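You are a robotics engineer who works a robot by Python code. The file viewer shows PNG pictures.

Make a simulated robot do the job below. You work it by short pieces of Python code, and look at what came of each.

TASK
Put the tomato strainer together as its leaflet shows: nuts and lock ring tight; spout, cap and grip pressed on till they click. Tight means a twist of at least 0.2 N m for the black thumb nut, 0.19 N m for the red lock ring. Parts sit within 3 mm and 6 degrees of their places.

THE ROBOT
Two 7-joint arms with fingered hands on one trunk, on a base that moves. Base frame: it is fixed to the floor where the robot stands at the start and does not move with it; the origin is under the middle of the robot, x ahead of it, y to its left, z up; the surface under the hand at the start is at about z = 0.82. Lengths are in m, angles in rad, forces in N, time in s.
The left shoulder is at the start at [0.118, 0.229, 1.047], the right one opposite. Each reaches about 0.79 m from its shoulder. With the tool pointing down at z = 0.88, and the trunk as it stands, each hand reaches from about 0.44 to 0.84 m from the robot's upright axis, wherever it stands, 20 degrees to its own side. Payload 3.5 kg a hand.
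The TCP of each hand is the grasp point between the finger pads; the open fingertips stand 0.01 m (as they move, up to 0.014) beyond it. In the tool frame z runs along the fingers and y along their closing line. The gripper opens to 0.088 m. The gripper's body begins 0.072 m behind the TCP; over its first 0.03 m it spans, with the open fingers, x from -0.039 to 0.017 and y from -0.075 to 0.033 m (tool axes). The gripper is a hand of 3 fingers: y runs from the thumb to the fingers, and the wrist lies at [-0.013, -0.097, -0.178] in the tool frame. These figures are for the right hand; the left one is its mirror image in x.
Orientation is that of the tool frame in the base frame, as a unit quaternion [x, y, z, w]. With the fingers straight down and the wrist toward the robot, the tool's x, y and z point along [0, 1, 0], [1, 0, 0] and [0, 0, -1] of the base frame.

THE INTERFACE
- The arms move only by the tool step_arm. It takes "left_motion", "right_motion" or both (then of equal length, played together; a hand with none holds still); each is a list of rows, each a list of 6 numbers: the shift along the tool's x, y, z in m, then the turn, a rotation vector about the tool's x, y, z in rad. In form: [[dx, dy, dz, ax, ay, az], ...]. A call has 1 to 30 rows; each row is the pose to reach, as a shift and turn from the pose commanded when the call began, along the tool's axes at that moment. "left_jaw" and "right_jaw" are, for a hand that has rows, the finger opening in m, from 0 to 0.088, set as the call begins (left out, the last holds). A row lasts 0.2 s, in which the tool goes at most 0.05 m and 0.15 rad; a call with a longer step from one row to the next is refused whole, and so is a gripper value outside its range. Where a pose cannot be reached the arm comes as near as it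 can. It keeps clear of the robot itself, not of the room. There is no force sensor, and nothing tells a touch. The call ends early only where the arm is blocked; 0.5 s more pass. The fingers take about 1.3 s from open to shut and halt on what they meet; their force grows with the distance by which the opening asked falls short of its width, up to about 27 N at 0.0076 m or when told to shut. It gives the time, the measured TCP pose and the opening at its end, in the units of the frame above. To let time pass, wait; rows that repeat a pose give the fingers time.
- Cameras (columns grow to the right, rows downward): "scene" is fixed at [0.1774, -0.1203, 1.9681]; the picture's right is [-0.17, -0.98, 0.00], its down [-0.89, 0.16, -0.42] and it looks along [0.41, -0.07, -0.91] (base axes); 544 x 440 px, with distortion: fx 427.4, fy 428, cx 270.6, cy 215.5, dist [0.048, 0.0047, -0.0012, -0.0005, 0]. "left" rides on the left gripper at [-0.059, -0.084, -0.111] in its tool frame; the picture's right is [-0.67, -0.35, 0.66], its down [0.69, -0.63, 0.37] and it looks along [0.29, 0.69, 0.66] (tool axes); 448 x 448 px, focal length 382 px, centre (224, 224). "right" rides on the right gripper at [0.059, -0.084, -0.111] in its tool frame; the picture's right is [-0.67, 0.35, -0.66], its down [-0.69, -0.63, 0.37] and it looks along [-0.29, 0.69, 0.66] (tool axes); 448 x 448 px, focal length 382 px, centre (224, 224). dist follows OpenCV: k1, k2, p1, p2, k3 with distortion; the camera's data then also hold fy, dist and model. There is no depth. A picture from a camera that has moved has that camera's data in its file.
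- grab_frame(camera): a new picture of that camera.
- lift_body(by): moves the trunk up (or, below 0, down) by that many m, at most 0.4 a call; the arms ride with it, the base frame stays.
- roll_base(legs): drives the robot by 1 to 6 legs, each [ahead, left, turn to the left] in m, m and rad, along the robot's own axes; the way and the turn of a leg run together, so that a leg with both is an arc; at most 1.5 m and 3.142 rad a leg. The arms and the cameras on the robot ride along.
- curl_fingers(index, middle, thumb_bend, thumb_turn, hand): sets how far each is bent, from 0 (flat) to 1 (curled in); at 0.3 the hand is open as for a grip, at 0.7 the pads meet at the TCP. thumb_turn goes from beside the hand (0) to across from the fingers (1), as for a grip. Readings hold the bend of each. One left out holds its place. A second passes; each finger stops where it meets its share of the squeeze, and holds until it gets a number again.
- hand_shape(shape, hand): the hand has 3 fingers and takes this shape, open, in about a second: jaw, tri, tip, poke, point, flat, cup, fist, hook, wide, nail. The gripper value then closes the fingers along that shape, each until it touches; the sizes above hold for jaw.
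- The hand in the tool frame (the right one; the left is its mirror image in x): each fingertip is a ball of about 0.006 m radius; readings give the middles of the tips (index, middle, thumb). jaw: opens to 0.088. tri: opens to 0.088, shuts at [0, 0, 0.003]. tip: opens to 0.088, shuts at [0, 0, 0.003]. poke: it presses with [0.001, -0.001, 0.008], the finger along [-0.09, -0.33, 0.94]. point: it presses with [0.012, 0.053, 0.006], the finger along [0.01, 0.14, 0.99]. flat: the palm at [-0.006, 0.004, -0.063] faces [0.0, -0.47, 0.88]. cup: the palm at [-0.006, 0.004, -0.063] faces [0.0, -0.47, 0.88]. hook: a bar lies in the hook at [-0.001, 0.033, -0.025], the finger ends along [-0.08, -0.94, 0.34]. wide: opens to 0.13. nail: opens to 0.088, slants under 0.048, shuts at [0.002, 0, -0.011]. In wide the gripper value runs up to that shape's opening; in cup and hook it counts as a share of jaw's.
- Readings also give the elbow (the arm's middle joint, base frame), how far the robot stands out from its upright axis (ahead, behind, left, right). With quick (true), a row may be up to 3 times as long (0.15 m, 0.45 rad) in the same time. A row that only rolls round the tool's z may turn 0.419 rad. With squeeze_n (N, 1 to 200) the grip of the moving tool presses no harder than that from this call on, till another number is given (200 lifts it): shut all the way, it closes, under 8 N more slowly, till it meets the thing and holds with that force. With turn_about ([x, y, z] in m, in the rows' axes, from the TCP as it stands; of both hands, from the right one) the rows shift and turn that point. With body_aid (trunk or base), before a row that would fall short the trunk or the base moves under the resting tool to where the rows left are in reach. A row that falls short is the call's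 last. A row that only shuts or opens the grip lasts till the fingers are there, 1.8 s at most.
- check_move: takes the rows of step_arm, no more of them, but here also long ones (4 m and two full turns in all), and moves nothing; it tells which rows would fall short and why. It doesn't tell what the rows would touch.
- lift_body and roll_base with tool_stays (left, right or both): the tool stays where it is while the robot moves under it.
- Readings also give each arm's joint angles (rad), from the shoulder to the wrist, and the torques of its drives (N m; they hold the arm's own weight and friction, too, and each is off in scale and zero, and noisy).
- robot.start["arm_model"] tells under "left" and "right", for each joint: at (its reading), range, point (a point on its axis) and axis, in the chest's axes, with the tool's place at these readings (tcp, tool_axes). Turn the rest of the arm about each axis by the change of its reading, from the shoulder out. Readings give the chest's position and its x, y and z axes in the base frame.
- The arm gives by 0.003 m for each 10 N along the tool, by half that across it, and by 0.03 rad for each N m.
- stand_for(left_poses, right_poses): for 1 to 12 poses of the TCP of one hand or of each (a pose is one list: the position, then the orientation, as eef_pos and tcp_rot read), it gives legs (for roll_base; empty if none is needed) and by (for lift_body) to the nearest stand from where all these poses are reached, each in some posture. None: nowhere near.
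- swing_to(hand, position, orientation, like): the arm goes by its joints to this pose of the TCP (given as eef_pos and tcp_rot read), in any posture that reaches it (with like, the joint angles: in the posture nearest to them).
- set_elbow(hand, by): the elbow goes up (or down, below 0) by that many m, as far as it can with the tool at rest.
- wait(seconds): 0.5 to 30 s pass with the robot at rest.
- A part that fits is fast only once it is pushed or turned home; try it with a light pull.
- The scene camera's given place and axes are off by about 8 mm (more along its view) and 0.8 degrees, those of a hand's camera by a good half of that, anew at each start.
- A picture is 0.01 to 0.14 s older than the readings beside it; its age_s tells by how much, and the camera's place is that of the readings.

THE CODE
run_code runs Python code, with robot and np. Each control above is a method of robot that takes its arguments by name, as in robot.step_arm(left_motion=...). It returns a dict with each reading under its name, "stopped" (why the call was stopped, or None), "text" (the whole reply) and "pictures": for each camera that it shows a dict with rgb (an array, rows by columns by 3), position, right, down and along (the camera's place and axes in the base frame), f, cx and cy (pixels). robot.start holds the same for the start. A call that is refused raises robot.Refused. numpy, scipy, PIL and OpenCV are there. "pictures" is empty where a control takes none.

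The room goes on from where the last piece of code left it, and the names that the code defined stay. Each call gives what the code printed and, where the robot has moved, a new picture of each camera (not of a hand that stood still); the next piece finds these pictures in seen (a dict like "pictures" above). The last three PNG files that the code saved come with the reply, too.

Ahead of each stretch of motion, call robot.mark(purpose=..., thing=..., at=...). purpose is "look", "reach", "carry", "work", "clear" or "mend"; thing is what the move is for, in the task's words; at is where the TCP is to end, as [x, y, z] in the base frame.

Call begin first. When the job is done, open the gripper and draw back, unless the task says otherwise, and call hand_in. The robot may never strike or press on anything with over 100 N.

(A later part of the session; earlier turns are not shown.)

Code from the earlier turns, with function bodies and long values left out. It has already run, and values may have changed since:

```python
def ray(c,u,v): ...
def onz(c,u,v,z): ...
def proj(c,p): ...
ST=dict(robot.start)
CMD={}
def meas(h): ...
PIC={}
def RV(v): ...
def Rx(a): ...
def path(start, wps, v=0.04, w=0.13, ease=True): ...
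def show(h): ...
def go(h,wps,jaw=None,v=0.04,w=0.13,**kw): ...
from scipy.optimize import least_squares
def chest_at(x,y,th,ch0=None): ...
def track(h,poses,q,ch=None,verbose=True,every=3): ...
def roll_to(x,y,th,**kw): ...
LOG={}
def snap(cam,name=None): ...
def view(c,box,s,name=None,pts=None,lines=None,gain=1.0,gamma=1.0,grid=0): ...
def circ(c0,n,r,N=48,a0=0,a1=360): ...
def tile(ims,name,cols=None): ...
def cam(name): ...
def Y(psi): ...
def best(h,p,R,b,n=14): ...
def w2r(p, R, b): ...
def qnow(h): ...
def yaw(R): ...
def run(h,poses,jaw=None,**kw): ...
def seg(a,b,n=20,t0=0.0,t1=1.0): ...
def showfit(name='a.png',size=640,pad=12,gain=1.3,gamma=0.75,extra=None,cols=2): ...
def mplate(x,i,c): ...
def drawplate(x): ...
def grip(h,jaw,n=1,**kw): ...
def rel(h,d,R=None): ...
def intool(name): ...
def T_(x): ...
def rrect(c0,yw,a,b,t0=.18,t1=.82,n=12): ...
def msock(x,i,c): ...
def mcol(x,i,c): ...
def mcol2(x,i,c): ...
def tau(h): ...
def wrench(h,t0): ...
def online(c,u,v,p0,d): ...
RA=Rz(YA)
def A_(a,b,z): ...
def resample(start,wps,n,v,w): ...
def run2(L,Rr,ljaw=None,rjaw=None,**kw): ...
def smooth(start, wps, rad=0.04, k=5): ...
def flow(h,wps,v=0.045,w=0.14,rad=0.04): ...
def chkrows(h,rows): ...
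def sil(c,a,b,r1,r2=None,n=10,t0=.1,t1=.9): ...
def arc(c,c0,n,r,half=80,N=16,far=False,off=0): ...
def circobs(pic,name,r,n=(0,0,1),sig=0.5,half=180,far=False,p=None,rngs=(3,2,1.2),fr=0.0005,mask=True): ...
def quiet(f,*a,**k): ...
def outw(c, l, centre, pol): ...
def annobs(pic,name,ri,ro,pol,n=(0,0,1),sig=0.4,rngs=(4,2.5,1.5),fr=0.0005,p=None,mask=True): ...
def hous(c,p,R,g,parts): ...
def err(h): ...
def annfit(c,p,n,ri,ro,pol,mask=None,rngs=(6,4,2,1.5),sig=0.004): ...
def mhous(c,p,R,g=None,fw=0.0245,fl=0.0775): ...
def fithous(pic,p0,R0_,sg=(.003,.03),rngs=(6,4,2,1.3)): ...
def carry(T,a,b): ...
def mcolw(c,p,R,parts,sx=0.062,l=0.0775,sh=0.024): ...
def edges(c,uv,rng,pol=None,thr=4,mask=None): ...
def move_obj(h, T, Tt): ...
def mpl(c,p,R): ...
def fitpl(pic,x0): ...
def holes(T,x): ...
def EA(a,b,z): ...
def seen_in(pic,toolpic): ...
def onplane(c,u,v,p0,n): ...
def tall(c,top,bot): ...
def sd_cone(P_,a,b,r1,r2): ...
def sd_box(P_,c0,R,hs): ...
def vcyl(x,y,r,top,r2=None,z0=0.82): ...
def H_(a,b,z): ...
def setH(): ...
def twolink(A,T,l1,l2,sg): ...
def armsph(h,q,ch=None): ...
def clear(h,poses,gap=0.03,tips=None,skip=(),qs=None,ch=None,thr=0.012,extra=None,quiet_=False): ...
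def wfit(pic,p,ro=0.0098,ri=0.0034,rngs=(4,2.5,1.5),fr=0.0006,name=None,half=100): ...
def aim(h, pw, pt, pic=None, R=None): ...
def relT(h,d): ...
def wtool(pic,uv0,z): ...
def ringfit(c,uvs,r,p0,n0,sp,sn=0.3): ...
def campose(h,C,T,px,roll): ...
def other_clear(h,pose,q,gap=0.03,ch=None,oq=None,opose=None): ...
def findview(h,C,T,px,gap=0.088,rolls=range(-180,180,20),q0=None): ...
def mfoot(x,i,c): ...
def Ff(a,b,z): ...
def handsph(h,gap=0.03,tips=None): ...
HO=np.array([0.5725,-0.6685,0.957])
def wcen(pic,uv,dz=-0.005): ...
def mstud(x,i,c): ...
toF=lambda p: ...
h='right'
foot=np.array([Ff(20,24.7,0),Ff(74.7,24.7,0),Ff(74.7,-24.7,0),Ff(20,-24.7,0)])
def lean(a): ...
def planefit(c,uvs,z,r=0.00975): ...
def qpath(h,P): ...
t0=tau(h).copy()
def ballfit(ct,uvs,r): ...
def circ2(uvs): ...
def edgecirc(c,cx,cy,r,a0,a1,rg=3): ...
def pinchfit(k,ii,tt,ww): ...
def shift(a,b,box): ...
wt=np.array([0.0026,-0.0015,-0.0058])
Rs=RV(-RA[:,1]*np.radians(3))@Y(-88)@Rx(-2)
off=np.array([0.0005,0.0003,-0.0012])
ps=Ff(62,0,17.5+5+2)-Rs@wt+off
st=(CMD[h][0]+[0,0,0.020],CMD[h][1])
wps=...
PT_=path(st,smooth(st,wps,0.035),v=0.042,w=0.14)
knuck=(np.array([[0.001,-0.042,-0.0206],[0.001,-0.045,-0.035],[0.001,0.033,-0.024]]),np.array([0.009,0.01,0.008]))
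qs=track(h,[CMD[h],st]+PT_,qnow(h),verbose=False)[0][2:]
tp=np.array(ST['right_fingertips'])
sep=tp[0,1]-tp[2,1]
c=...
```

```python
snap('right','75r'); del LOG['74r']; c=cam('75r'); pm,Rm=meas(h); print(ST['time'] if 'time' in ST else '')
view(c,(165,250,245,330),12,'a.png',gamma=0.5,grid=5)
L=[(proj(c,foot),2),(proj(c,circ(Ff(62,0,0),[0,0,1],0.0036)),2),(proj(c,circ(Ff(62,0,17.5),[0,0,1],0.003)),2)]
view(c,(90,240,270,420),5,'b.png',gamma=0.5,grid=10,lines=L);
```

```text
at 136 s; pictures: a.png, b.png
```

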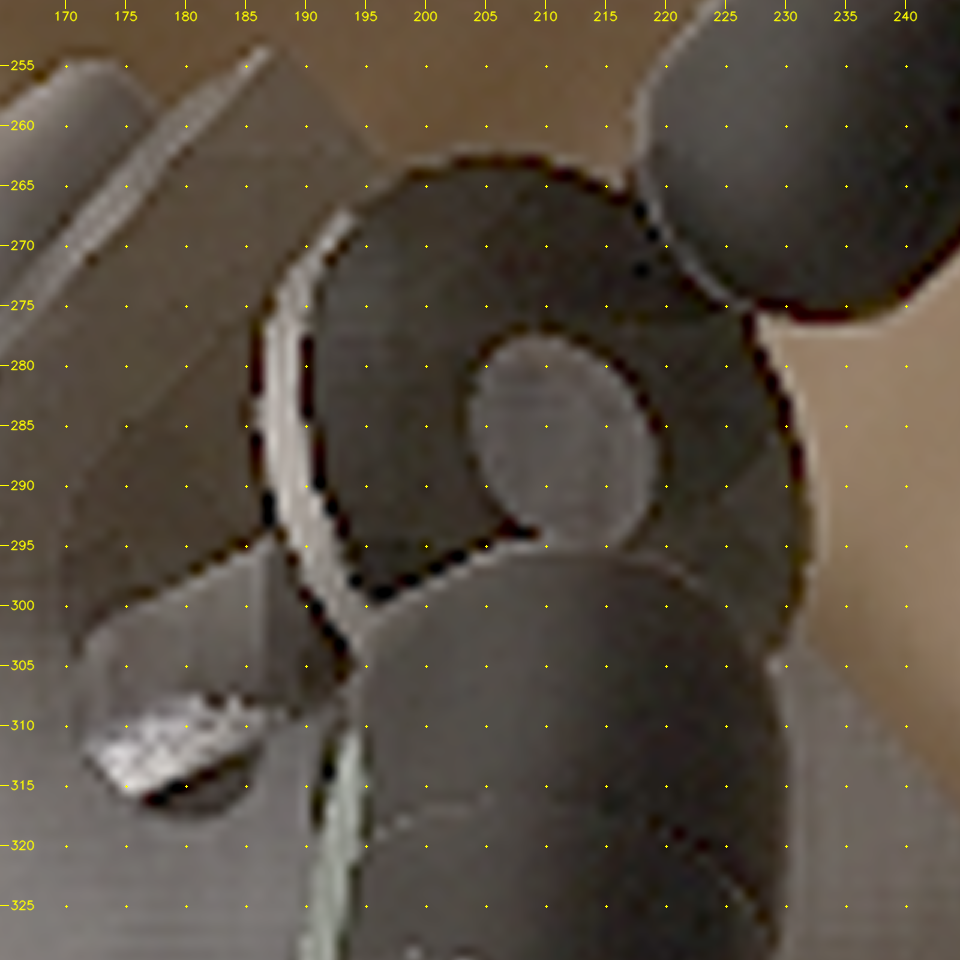

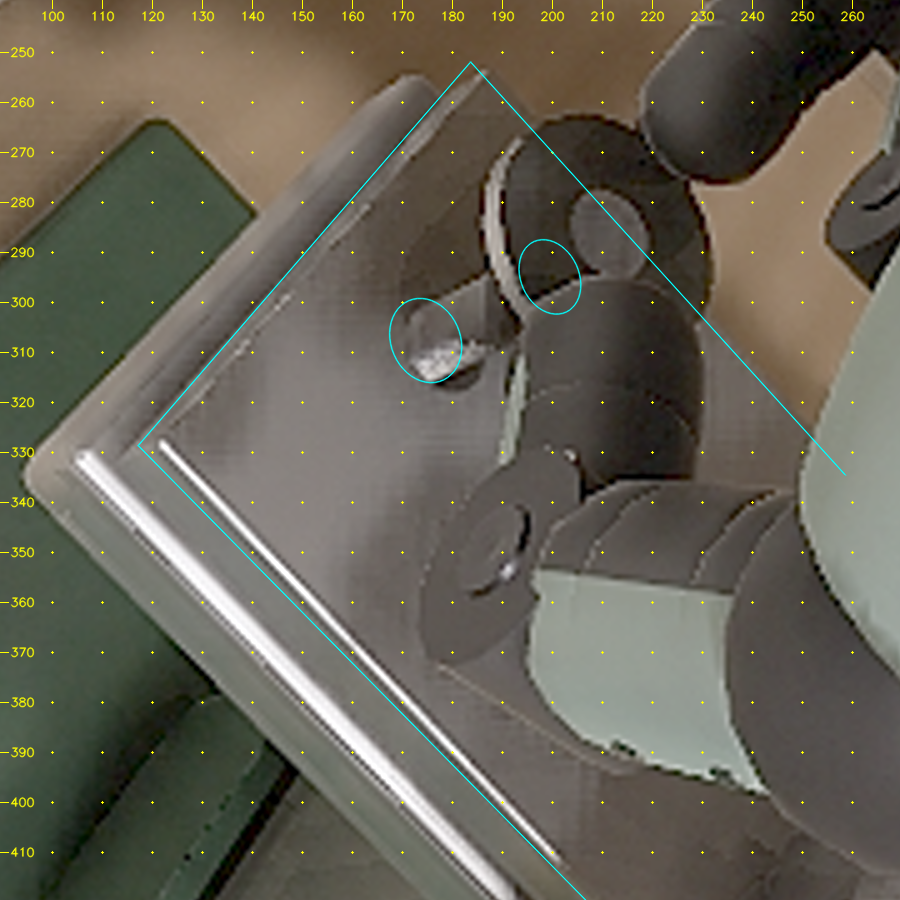

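```python
ct=intool('75r')
uo=[(189.8,280),(190.3,287),(192,294),(195,300),(191.2,273),(195,267),(200,263.7),(206,262.4),(212,263.3),(216.5,265.2),(228,277),(230.5,283),(232,291),(231.7,299),(229.7,304.5)]
ui=[(203.5,284),(205,279.6),(209,277.2),(213.5,278),(217.5,281.5),(219.7,287),(218.8,292.5),(216.5,295.3),(204.7,289.5),(208,293.5)]
cc,nn=ringfit(ct,uo+ui,[0.00975]*len(uo)+[0.0034]*len(ui),np.array([0.003,-0.0015,-0.0055]),np.array((0.1,0,-1)),0.002,0.3)
uvw=proj(ct,cc); print('uv',uvw,'n world(e)',RA.T@Rm@nn)
pinchfit('75r',(232.5,261.5),(211.5,314),tuple(uvw))
for z in (-0.0063,-0.0055,-0.0047): print(z,(onplane(ct,*uvw,np.array([0,0,z]),np.array([0,0,1.]))*1e3).round(2))
for dz in (-1,0,1):
    z=HO[2]+dz*1e-3
    a=onz(c,121,327.3,z); b=onz(c,187,253.2,z); e=onz(c,200.5,411,z); print(dz,toF(a).round(1),toF(b).round(1),toF(e).round(1),'w %.2f'%(np.linalg.norm(a-b)*1e3))
def studfit(c,sil_,base,z):
    def res(x):
        s=np.array([x[0],x[1],z]); r=[]
        for uv in sil_:
            o,d=ray(c,*uv); n=np.cross(d,[0,0,1]); n/=np.linalg.norm(n); r.append(abs((s-o)@n)*1e3-3)
        for uv in base: r.append(np.linalg.norm(onz(c,*uv,z)-s)*1e3-3.1)
        return r
    x0=onz(c,*np.mean(sil_[:1]+sil_[-1:],0),z)[:2]
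    s=least_squares(res,x0,x_scale=1e-3); print('stud',toF(np.r_[s.x,z]).round(2),s.fun.round(2)); return np.r_[s.x,z]
for dz in (-1,0,1): S=studfit(c,[(172,302.5),(178,299),(186,294.5),(188,310),(182,313.3),(177,315.8)],[(171.2,308),(172,312),(174.5,315.2)],HO[2]+dz*1e-3)
print('washer',toF(pm+Rm@cc))
```

```text
centre [ 0.0038 -0.0016 -0.0073] n [ 0.0927  0.0019 -0.9957] res [-0.6 -0.9  0.2  0.7 -0.3 -0.3 -0.7 -0.7 -0.8 -0.6 -0.6 -1.1 -1.3 -0.   0.5  2.1  2.1  2.1  2.4  2.5  2.3  1.5  1.8  1.6  0.6  0.4 -0.1 -0.9 -0.  -0. ]
uv [211.7441 286.6147] n world(e) [0.0369 0.0487 0.9981]
75r [232.5 261.9  14.7] [210.6 314.4  19.7] idx [  2.1  11.8 -10.5] th [  1.8 -14.3 -11.8] mid [  1.9  -1.2 -11.2] w [ 3.3 -0.9 -6.3]
-0.0063 [ 3.33 -0.87 -6.3 ]
-0.0055 [ 2.91 -0.25 -5.5 ]
-0.0047 [ 2.5   0.37 -4.7 ]
-1 [73.7 22.7 -1. ] [ 72.9 -26.6  -1. ] [28.2 23.5 -1. ] w 49.37
0 [73.9 23.3  0. ] [ 73.1 -25.7   0. ] [28.8 24.1  0. ] w 48.99
1 [74.1 23.8  1. ] [ 73.3 -24.8   1. ] [29.3 24.6  1. ] w 48.62
stud [60.92 -1.27 -1.  ] [-0.04  0.08  0.17 -0.16 -0.01  0.02 -0.33  0.04  0.36]
stud [61.2  -0.58  0.  ] [-0.06  0.06  0.14 -0.18 -0.03 -0.   -0.33  0.04  0.35]
stud [61.48  0.12  1.  ] [-0.08  0.03  0.12 -0.2  -0.06 -0.02 -0.32  0.04  0.35]
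washer [62.9188  0.5551 26.5976]
at 136 s; pictures: none, as the robot has not moved
```

```python
robot.mark(purpose='carry',thing='washer',at=(CMD[h][0]+[0,0,-0.012]).tolist())
run(h,[rel(h,EA(-0.00145,-0.0004,-0.0035)),rel(h,EA(-0.00145,-0.0004,-0.006))]); show(h)
snap('right','76r'); c=cam('76r'); pm,Rm=meas(h); print(ST['right_fingertips'])
view(c,(165,250,245,330),12,'a.png',gamma=0.5,grid=5);
print(shift('75r','76r',(95,300,150,360)),shift('75r','76r',(200,260,235,298)))
```

```text
right t 136.8 pos [ 0.6308 -0.6772  0.9701] err [-0.1095 -0.1862  1.6581] rot err [-0.1498  0.1443  0.1094] gap 0.0132 
   q [2.285, 1.616, -1.908, 1.663, -2.608, 2.154, -1.948] tau [7.47, -1.94, 4.71, -0.89, -0.5, -0.2, 0.06]
[[0.0019, 0.0114, -0.0099], [-0.0072, -0.0026, -0.0453], [0.0025, -0.0144, -0.0115]]
(array([ 5.68, -6.62]), 0.963) (array([ 0.06, -0.05]), 0.903)
at 137 s; pictures: scene, right, a.png
```

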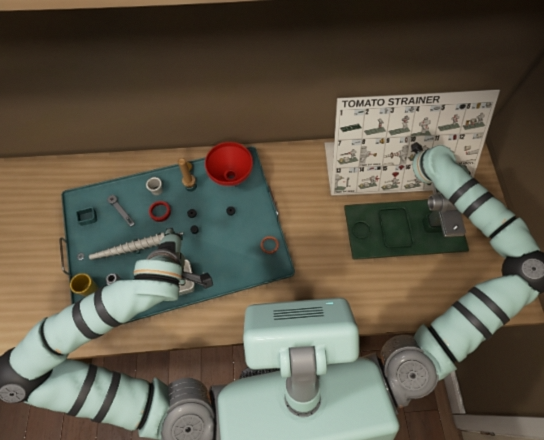

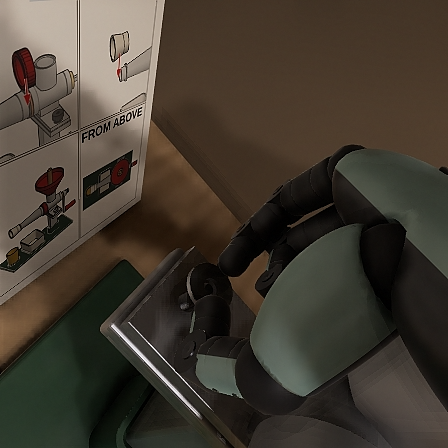

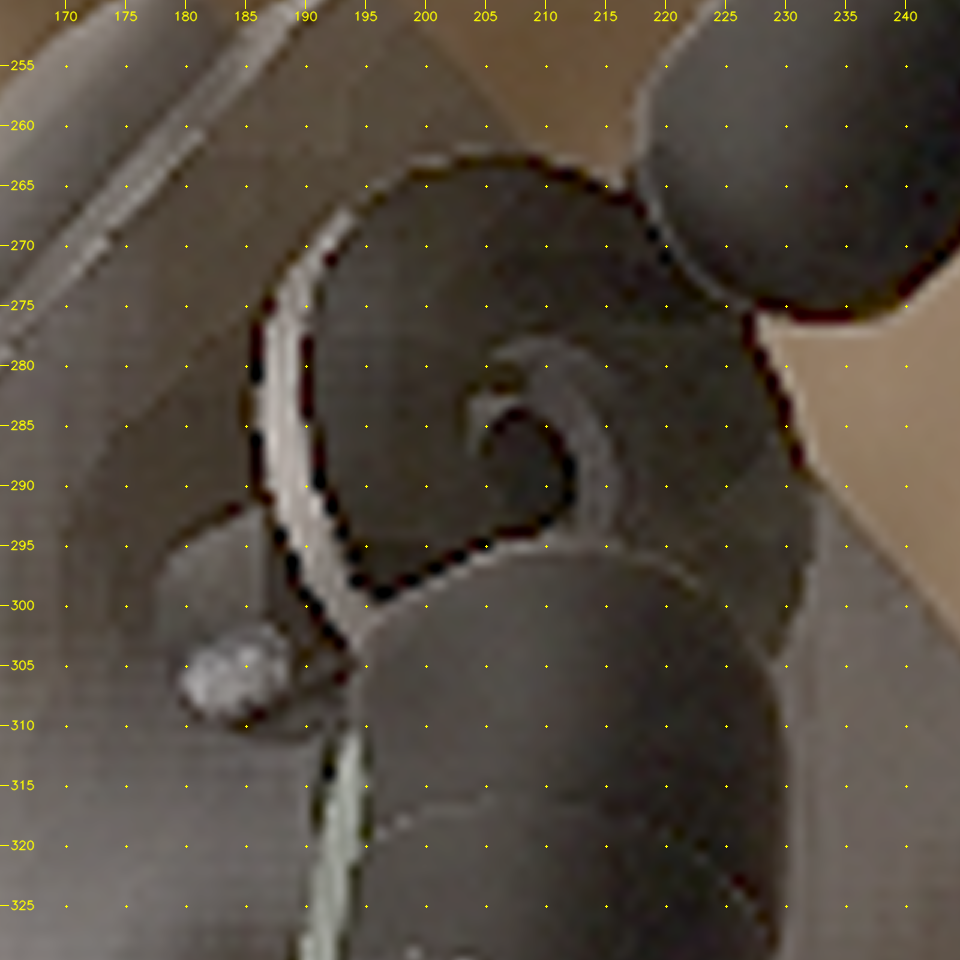

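```python
run(h,[rel(h,EA(-0.0004,0,-0.0015)),rel(h,EA(-0.0004,0,-0.0032))]); show(h)
snap('right','77r'); c=cam('77r'); pm,Rm=meas(h); print(ST['right_fingertips'])
view(c,(165,250,245,330),12,'a.png',gamma=0.5,grid=5);
```

```text
right t 137.5 pos [ 0.63   -0.6769  0.9672] err [-0.5119  0.0702  1.9581] rot err [-0.1498  0.1443  0.1094] gap 0.0132 
   q [2.276, 1.616, -1.904, 1.67, -2.606, 2.147, -1.936] tau [7.02, -2.05, 4.63, -1.36, -0.46, -0.25, 0.07]
[[0.0019, 0.0114, -0.0099], [-0.0072, -0.0026, -0.0453], [0.0025, -0.0144, -0.0115]]
at 138 s; pictures: scene, right, a.png
```

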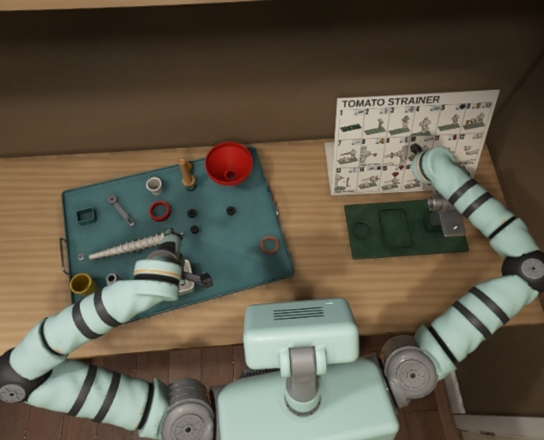

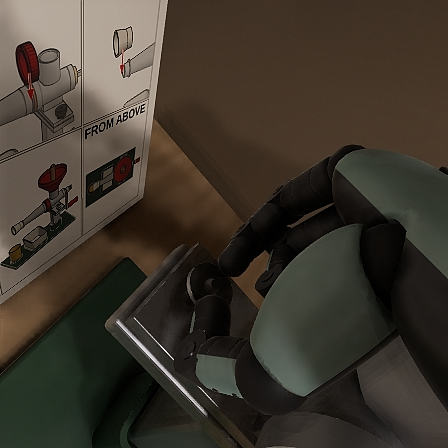

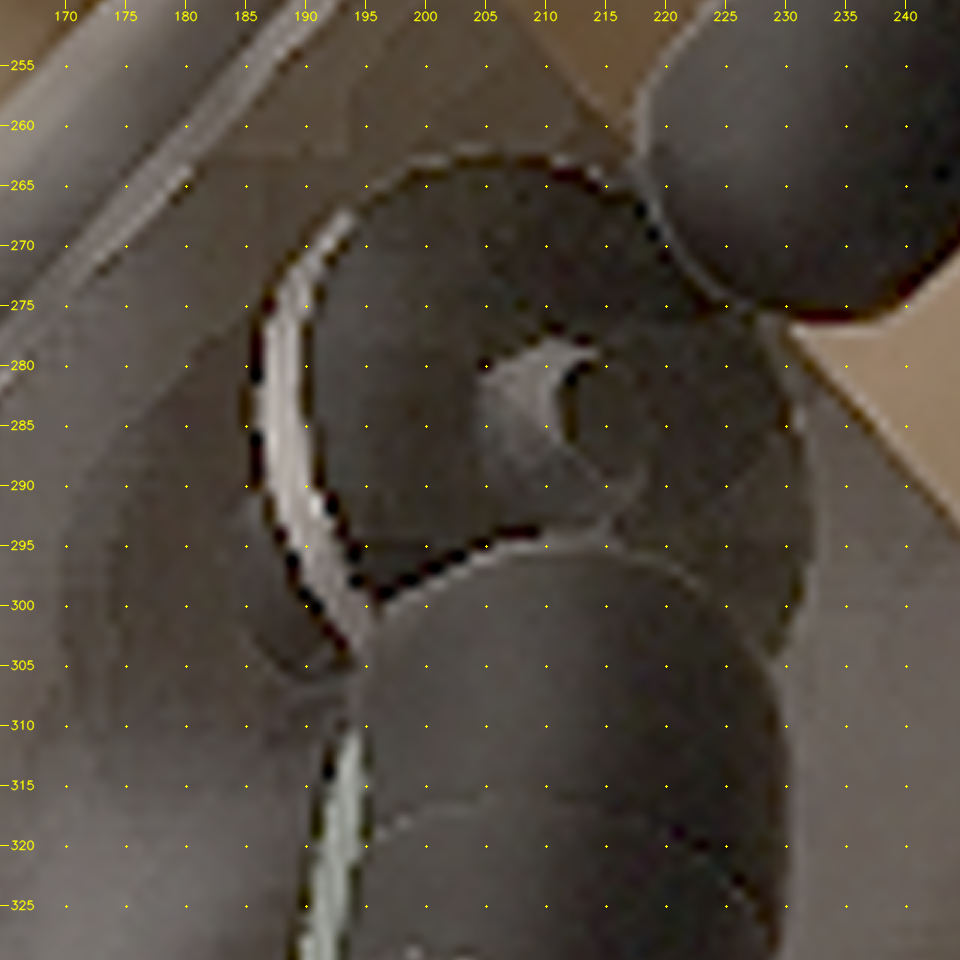

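```python
run(h,[rel(h,[0,0,-0.004]),rel(h,[0,0,-0.008]),rel(h,[0,0,-0.0105])])
robot.mark(purpose='clear',thing='washer',at=(CMD[h][0]+[0,0,0.04]).tolist())
Ru=Y(-88)@Rx(-2)
run(h,[CMD[h],CMD[h],rel(h,[0,0,0.006]),rel(h,EA(0.001,0.002,0.022),Ru),rel(h,EA(0.002,0.008,0.036),Ru)],0.028); show(h)
snap('right','78r'); c=cam('78r')
view(c,(90,250,240,400),6,'a.png',gamma=0.55,grid=10);
```

```text
right t 140.6 pos [ 0.6312 -0.6706  0.9915] err [-2.171  -1.3645  0.7581] rot err [ 0.168  -0.0736  0.1784] gap 0.027 
   q [2.351, 1.567, -1.932, 1.592, -2.613, 2.246, -2.073] tau [7.38, -2.47, 4.43, -1.34, -0.56, -0.21, 0.11]
at 141 s; pictures: scene, right, a.png
```

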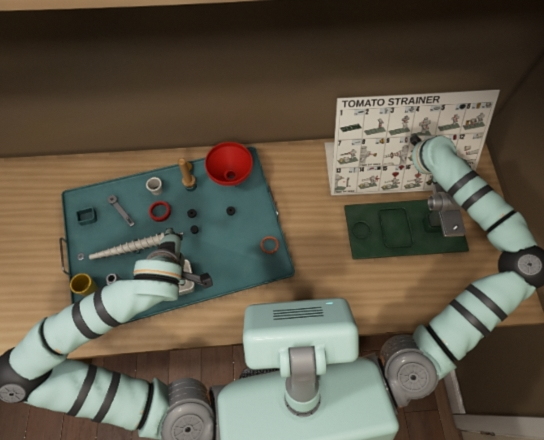

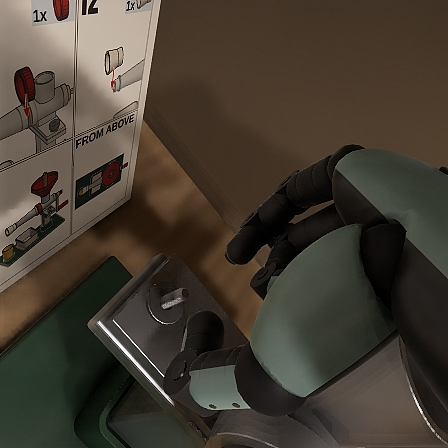

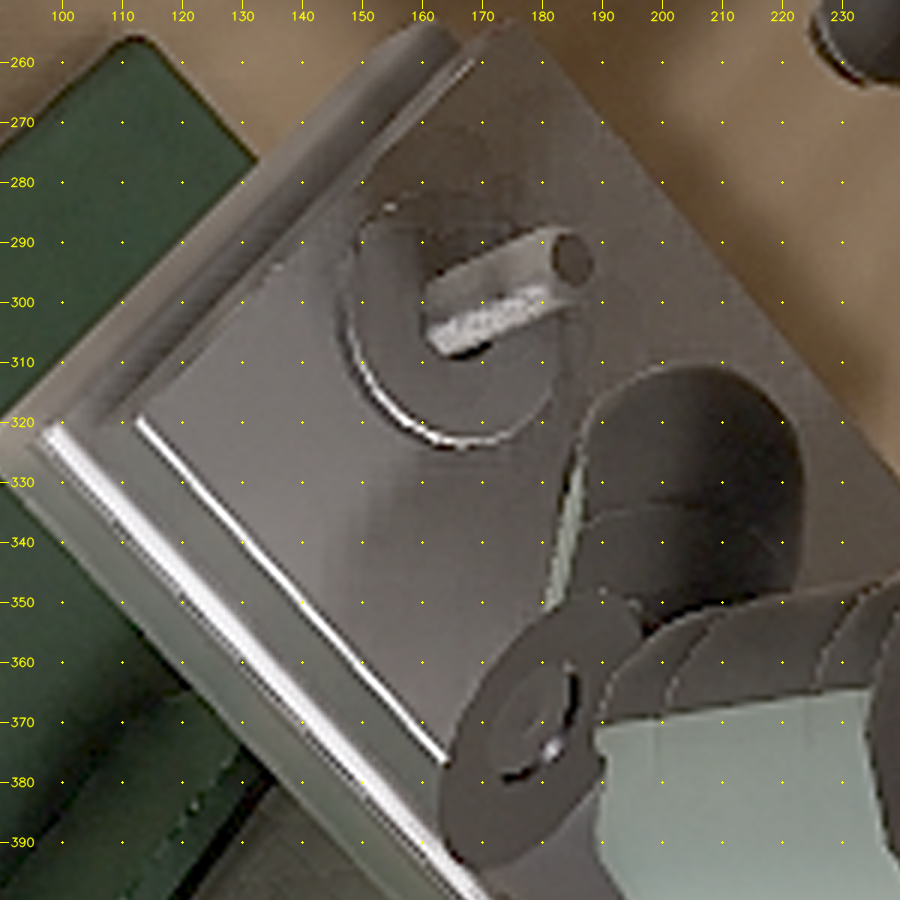

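```python
print({k:v for k,v in ST.items() if 'base' in k or 'chest' in k or 'stand' in k})
print(list(ST.keys()))
W2=np.array([0.667,0.336,0.8275])
tpn=np.array([[0.001,0.02,-0.0105],[-0.007,-0.003,-0.04],[0.001,-0.021,-0.012]])
for psi in (-30,-20,-10,0,10,20,30):
    R=Y(psi)@Rx(-2); print(psi,end=' '); clear(h,[(W2-R@np.array([0.002,-0.001,-0.0063]),R)],gap=0.03,tips=tpn,extra=knuck,thr=0.025,skip=('tray','table'))
snap('scene','79s'); view(LOG['79s'],(50,190,190,320),7,'a.png',gamma=0.7,grid=10,pts=proj(cam('79s'),W2));
```

```text
{'stands out': [0.62, 0.259, 0.532, 0.549], 'chest position': [0.1472, -0.1829, 1.0264], 'chest axes': [[0.9529, 0.0027, -0.3031], [-0.0028, 1.0, 0.0001], [0.3031, 0.0008, 0.953]]}
['stopped', 'text', 't', 'left_eef_pos', 'left_tcp_rot', 'left_finger_gap', 'left_shape', 'left_bend', 'left_fingertips', 'left_joint angles', 'left_joint torques', 'left_elbow', 'right_eef_pos', 'right_tcp_rot', 'right_finger_gap', 'right_shape', 'right_bend', 'right_fingertips', 'right_joint angles', 'right_joint torques', 'right_elbow', 'trunk travel left (down, up)', 'robot x, y, heading', 'stands out', 'chest position', 'chest axes', 'pictures', 'arm_model', 'taken', "right joints allow a turn about the tool's z of", "left joints allow a turn about the tool's z of"]
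-30 clear: [(-7.3, 'handleL', 0, 'held'), (-3.5, 'rimleft', 0, 'held'), (16.2, 'auger', 0, 'middletip')]
-20 clear: [(-0.4, 'handleL', 0, 'held'), (2.1, 'rimleft', 0, 'held'), (17.6, 'auger', 0, 'middletip'), (22.8, 'cup', 0, 'flange')]
-10 clear: [(6.9, 'handleL', 0, 'thumb'), (8.8, 'rimleft', 0, 'held'), (18.3, 'auger', 0, 'middletip'), (20.9, 'cup', 0, 'flange')]
0 clear: [(13.6, 'handleL', 0, 'thumb'), (15.8, 'rimleft', 0, 'held'), (18.1, 'auger', 0, 'middletip'), (20.0, 'cup', 0, 'flange')]
10 clear: [(12.9, 'handleL', 0, 'index'), (18.2, 'auger', 0, 'middletip'), (18.3, 'rimleft', 0, 'indextip'), (20.3, 'cup', 0, 'flange')]
20 clear: [(6.3, 'handleL', 0, 'index'), (13.0, 'rimleft', 0, 'indextip'), (13.7, 'auger', 0, 'thumbtip'), (22.8, 'cup', 0, 'thumb')]
30 clear: [(-0.9, 'handleL', 0, 'index'), (7.6, 'auger', 0, 'held'), (8.2, 'rimleft', 0, 'indextip'), (24.8, 'screen', 0, 'wrist')]
at 141 s; pictures: a.png
```

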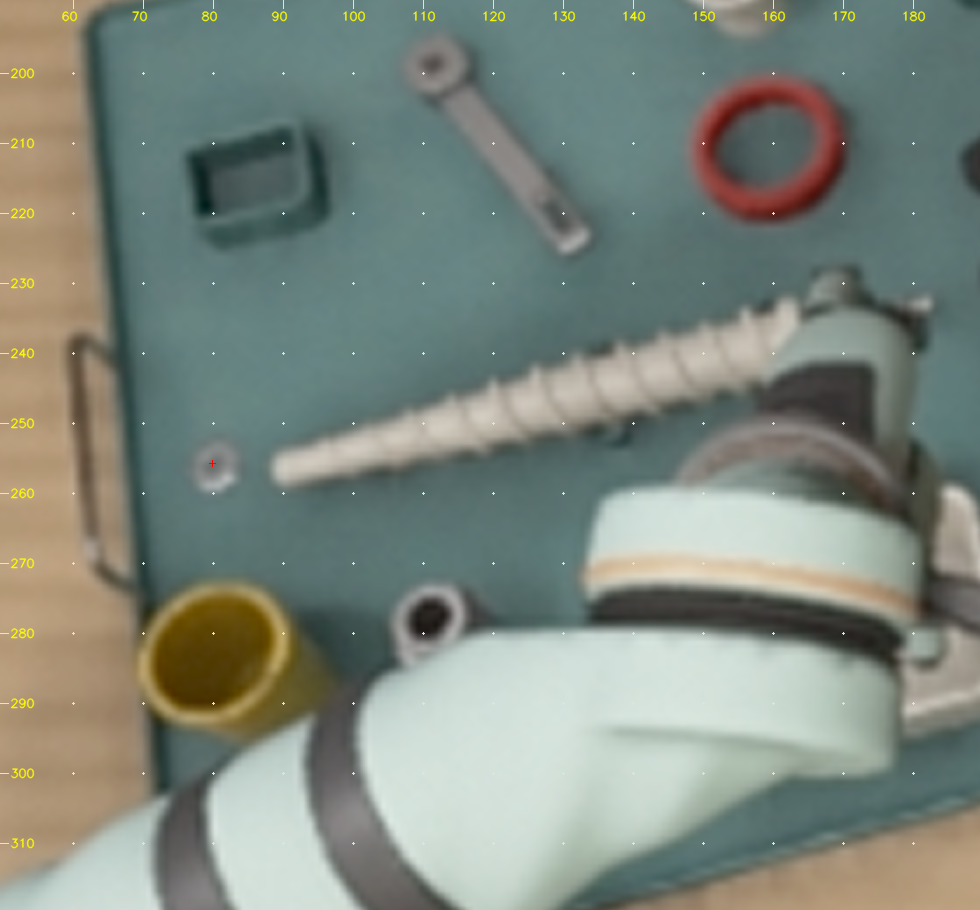

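```python
A2=(0.11,0.035,0.45); M=(0.082,-0.185,0.0)
Rw=Y(3)@Rx(-2)
ph,Rh=w2r(np.array([W2[0]-0.03,W2[1]-0.03,1.085]),Y(-8),A2); print(ph,yaw(Rh))
wps=[(CMD[h][0]+[0.0,0.03,0.095],Y(-80)),(ph,Rh)]
P1=flow(h,wps,v=0.047,rad=0.06); print(len(P1))
qs=track(h,P1,qnow(h),every=4)[0]; clear(h,P1,gap=0.03,tips=tpn,extra=knuck,qs=qs,thr=0.03); chkrows(h,P1); print(other_clear(h,P1[-1],qs[-1]))
ch=chest_at(*A2)
st=(np.array([W2[0]-0.03,W2[1]-0.03,1.085]),Y(-8))
pw=W2-Rw@np.array([0.002,-0.001,-0.0063])
P2=path(st,[(pw+[0,0,0.12],Rw),(pw,Rw)])
q2=track(h,P2,qs[-1],ch,every=3)[0]; clear(h,P2,gap=0.03,tips=tpn,extra=knuck,qs=q2,ch=ch,thr=0.03,skip=('tray','table'))
lp=meas('left'); D=RV([0,0,A2[2]-ST['robot x, y, heading'][2]]); b0=np.r_[ST['robot x, y, heading'][:2],0]
lp2=(D@(lp[0]-b0)+np.array([A2[0],A2[1],0]),D@lp[1]); print(lp2[0],[other_clear(h,P2[i],q2[i],ch=ch,opose=lp2) for i in (0,3,-1)])
```

```text
[ 0.6762 -0.1658  1.085 ] -33.66850922186089
13
0 [ 0.6334 -0.6615  1.0153] [ 2.44  1.53 -1.99  1.56 -2.58  2.25 -2.12] err 0.0000 elbow [ 0.34 -0.65  1.18]
4 [ 0.6448 -0.513   1.0855] [ 2.67  1.29 -2.01  1.6  -2.36  2.26 -2.17] err 0.0000 elbow [ 0.36 -0.59  1.23]
8 [ 0.6616 -0.3266  1.0853] [ 2.63  0.9  -1.86  1.51 -2.15  2.12 -2.06] err 0.0000 elbow [ 0.41 -0.49  1.25]
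12 [ 0.6762 -0.1658  1.085 ] [ 2.62  0.48 -1.79  1.12 -2.02  1.99 -2.17] err 0.0000 elbow [ 0.43 -0.36  1.24]
clear: [(26.8, 'inlet', 0, 'middletip')]
right 13 rows: every row is in reach
(np.float64(0.105), 'cam', 'index')
0 [0.6414 0.31   1.0647] [ 2.58  0.49 -1.79  1.16 -2.03  1.93 -2.12] err 0.0000 elbow [0.51 0.02 1.23]
3 [0.6656 0.3316 0.9537] [ 2.39  0.47 -1.81  1.29 -2.1   1.64 -1.93] err 0.0000 elbow [0.54 0.03 1.18]
6 [0.6683 0.3341 0.8386] [ 2.22  0.39 -1.9   1.33 -2.19  1.47 -1.69] err 0.0000 elbow [0.55 0.05 1.13]
7 [0.6683 0.3341 0.8212] [ 2.2   0.37 -1.92  1.32 -2.2   1.44 -1.65] err 0.0000 elbow [0.56 0.05 1.12]
clear: [(15.8, 'handleL', 7, 'thumb'), (18.0, 'rimleft', 7, 'held'), (18.1, 'auger', 7, 'middletip'), (20.0, 'cup', 7, 'flange')]
[0.4004 0.397  1.1066] [(np.float64(0.101), 'fore', 'palm'), (np.float64(0.096), 'fore', 'indextip'), (np.float64(0.129), 'fore', 'indextip')]
at 141 s; pictures: scene
```

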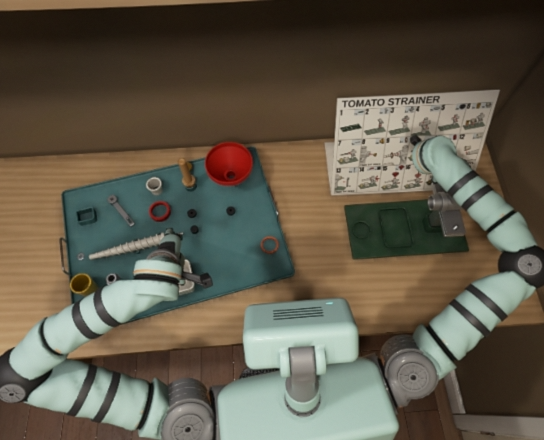

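```python
robot.mark(purpose='reach',thing='washer',at=pw.tolist())
run(h,P1); roll_to(*A2)
P=flow(h,[(pw+[0,0,0.13],Rw),(pw+[0,0,0.04],Rw)],v=0.04,rad=0.05)
o=clear(h,P,gap=0.03,tips=tpn,extra=knuck,qs=qpath(h,P),thr=0.03)
if o[0][0]>8 and chkrows(h,P): run(h,P)
show(h); snap('right','80r'); c=cam('80r'); pm,Rm=meas(h)
view(c,(60,220,260,420),5,'a.png',gamma=0.65,grid=20,lines=[proj(c,circ(W2,[0,0,1],0.00975))]);
```

```text
base [0.1067, 0.034, 0.446] stands [0.639, 0.253, 0.532, 0.292] t 146.0
clear: [(22.3, 'handleL', 6, 'held'), (25.4, 'cup', 6, 'held'), (28.2, 'auger', 6, 'thumbtip')]
right 7 rows: every row is in reach
right t 148.5 pos [0.6685 0.3299 0.8611] err [ 0.1777 -4.1666 -0.1387] rot err [-0.1368  0.2947 -0.2473] gap 0.0272 
   q [2.087, 0.461, -1.614, 1.344, -2.489, 1.745, -1.887] tau [11.98, 6.47, 4.1, -1.13, -0.47, -0.05, 0.12]
at 149 s; pictures: scene, right, left, a.png
```

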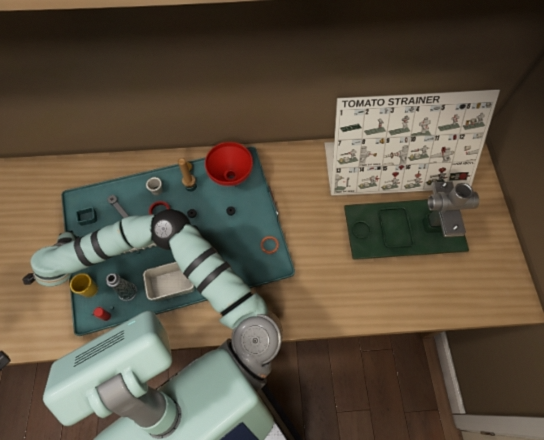

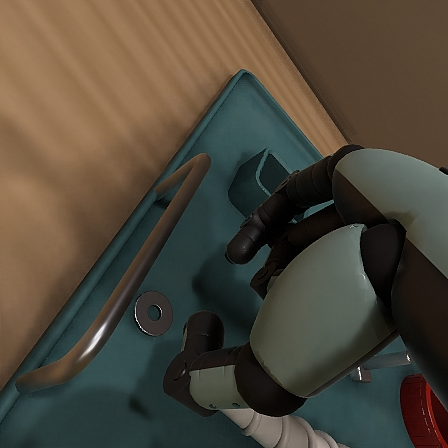

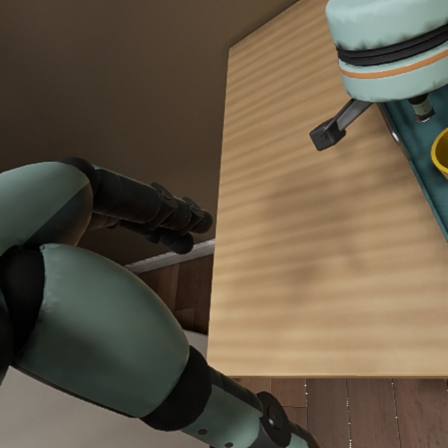

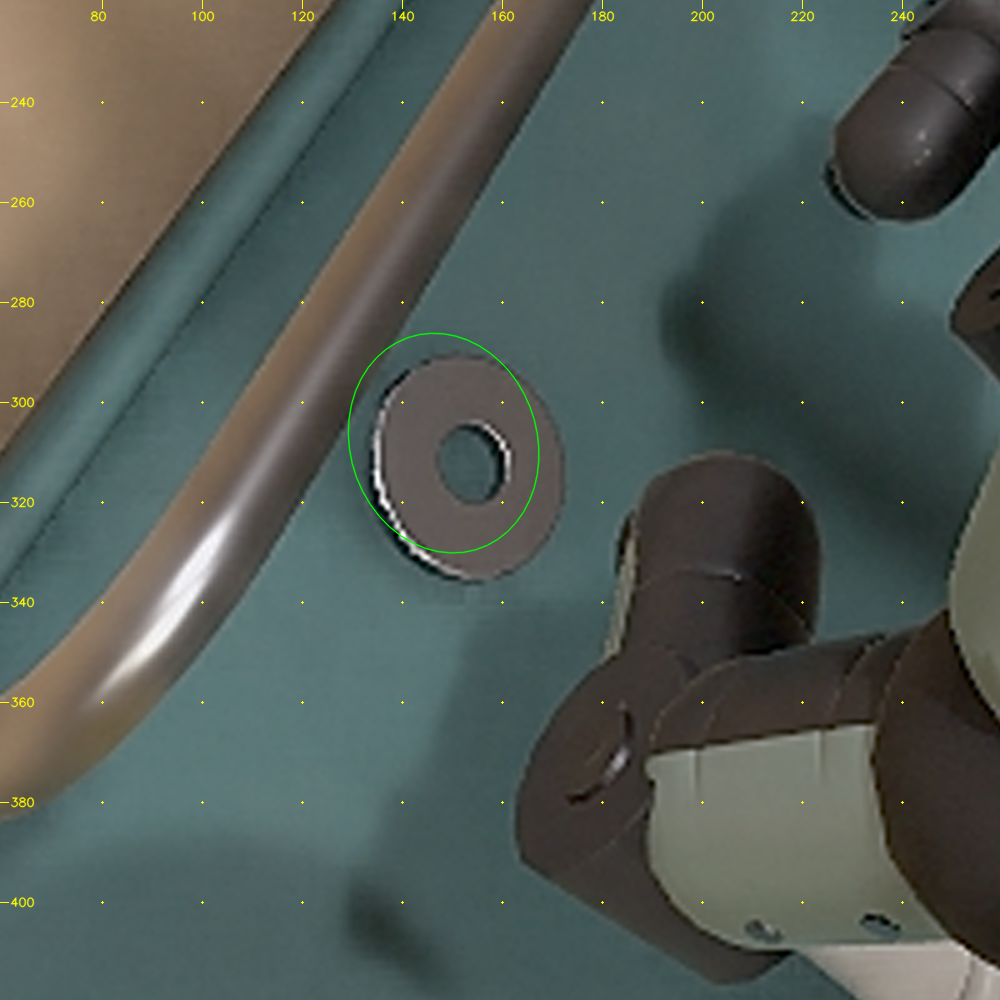

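```python
FT=0.8255
q=quiet(wfit,'80r',onz(c,154,312.5,FT+0.002)); print('by size',q); q=onz(c,*proj(c,q),FT+0.002); print(q)
wt0=np.array([0.0016,-0.0003,-0.0063])
p,R=aim(h,q+[0,0,0.004],wt0)
go(h,[(p+[0,0,0.012],R),(p,R)],v=0.012); t0=tau(h).copy()
snap('right','81r'); c=cam('81r'); pm,Rm=meas(h)
q1=quiet(wfit,'81r',q); print('by size',q1,Rm.T@(q1-pm)*1e3); q=onz(c,*proj(c,q1),FT+0.002); print(q,'tool',Rm.T@(q-pm)*1e3,proj(c,q))
view(c,(160,230,280,350),7,'a.png',gamma=0.6,grid=10,lines=[proj(c,circ(q,[0,0,1],0.00975))]);
```

```text
by size [0.6673 0.3325 0.8278]
[0.6675 0.3324 0.8275]
right t 149.8 pos [0.6668 0.3329 0.8256] err [-1.1052 -2.1159  0.2462] rot err [-0.1368  0.2947 -0.2473] gap 0.0272 
   q [2.03, 0.428, -1.639, 1.33, -2.522, 1.702, -1.829] tau [11.51, 5.41, 4.29, -0.84, -0.45, -0.23, -0.02]
by size [0.6675 0.3332 0.8271] [ 0.2385  0.7374 -1.4754]
[0.6671 0.3334 0.8275] tool [ 0.4538  0.4239 -1.8892] [210.7896 291.6832]
at 150 s; pictures: scene, right, a.png
```

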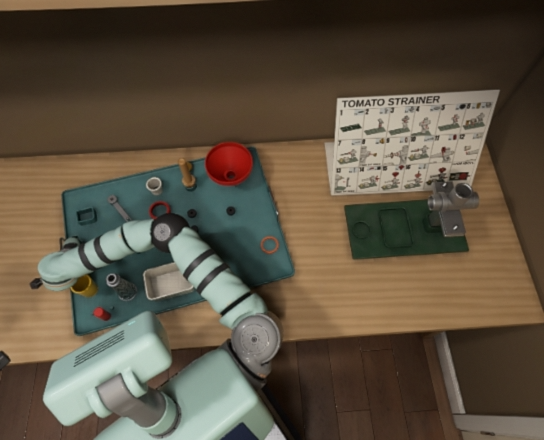

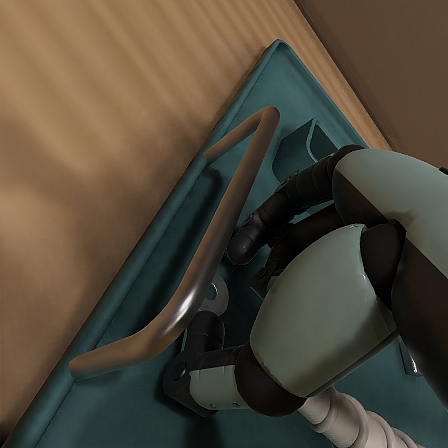

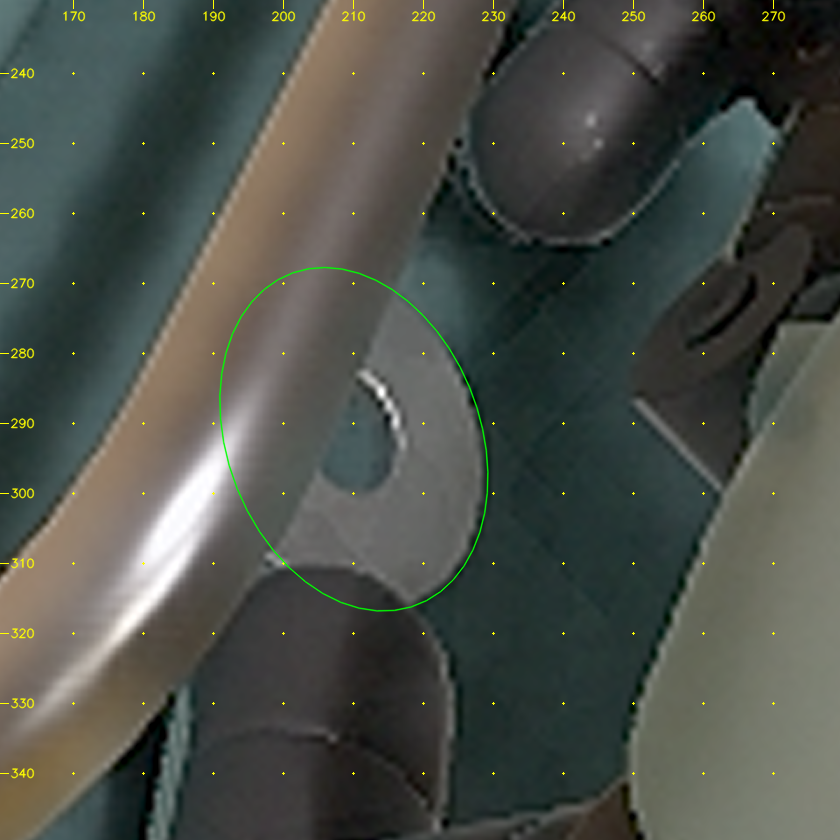

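```python
ct=intool('72r'); print(onplane(ct,216.65,287.4,np.array([0,0,-0.0063]),np.array([0,0,1.]))*1e3)
d=CMD[h][1]@np.array([-0.0005,0.0002,0]); d[2]=0
run(h,[rel(h,d+[0,0,-0.003]),rel(h,d+[0,0,-0.0055]),rel(h,d+[0,0,-0.0072])]); show(h); print(ST['right_fingertips'],wrench(h,t0).round(2))
snap('right','82r'); c=cam('82r'); pm,Rm=meas(h)
ref=proj(ct,circ(np.array([0.00165,0.0001,-0.0063]),Rx(2)@[0,0,1],0.00975))
tile([view(LOG[k],(175,230,265,330),6,gamma=0.6,grid=10,lines=[ref]) for k in ('72r','82r')],'a.png')
```

```text
[ 1.2894  0.4541 -6.3   ]
right t 150.7 pos [0.6672 0.3331 0.8214] err [-0.931  -1.4271  3.2462] rot err [ 0.028   0.1356 -0.1615] gap 0.028 
   q [2.019, 0.422, -1.642, 1.319, -2.525, 1.691, -1.824] tau [9.07, 3.78, 2.88, -0.62, 0.15, -0.15, -0.04]
[[0.0015, 0.0203, -0.0113], [-0.0078, -0.0028, -0.0393], [0.0018, -0.0194, -0.0121]] [-0.57 -2.4   5.8   0.32 -0.11  0.2 ]
at 151 s; pictures: scene, right, a.png
```

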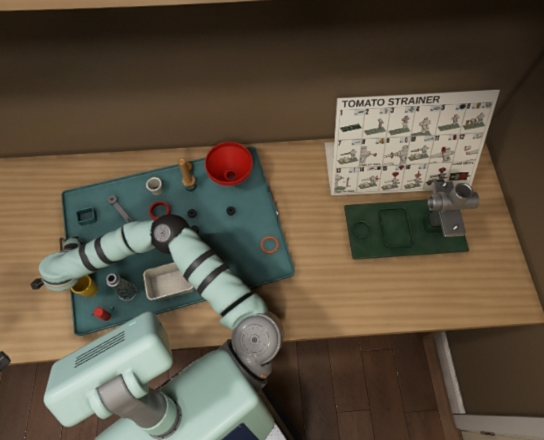

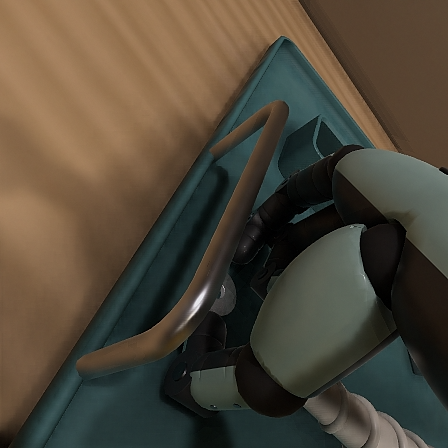

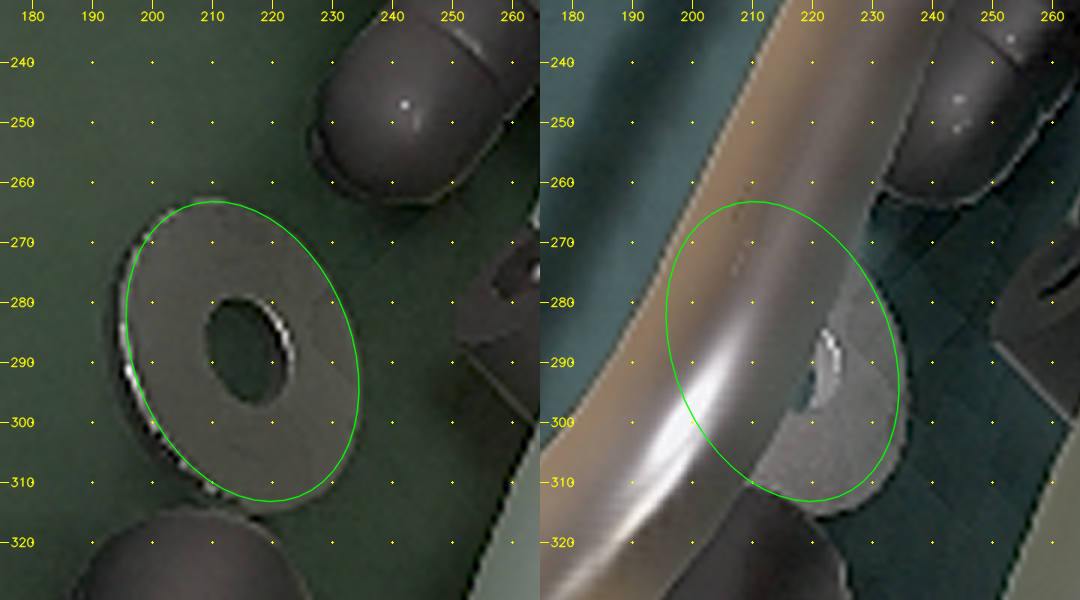

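```python
run(h,[CMD[h]]*4,0.0,squeeze_n=5); tp=np.array(ST['right_fingertips']); print(tp,ST['right_finger_gap'],wrench(h,t0).round(1))
robot.mark(purpose='carry',thing='washer',at=Ff(-62,0,10).tolist())
if tp[0,1]-tp[2,1]<0.0285:
    run(h,[rel(h,[0,0,z]) for z in (0.0012,0.0025,0.005,0.012,0.020,0.028)]); show(h); print(ST['right_fingertips'])
snap('right','83r')
tile([view(LOG[k],(175,240,255,330),7,gamma=0.55,grid=10) for k in ('36r','83r')],'a.png')
```

```text
[[ 0.0023  0.0124 -0.0111]
 [-0.0067 -0.0032 -0.0435]
 [ 0.0017 -0.015  -0.0117]] 0.0159 [-0.3  0.6  5.  -0.2  0.   0. ]
right t 153.8 pos [0.6679 0.3336 0.8448] err [-0.231  -0.9271 -1.3538] rot err [-0.1341  0.1314 -0.1644] gap 0.0135 
   q [2.068, 0.443, -1.635, 1.333, -2.492, 1.716, -1.855] tau [11.7, 5.51, 4.29, -0.85, -0.5, -0.13, 0.08]
[[0.0018, 0.012, -0.0099], [-0.0073, -0.0031, -0.0449], [0.0017, -0.015, -0.0117]]
at 154 s; pictures: scene, right, a.png
```

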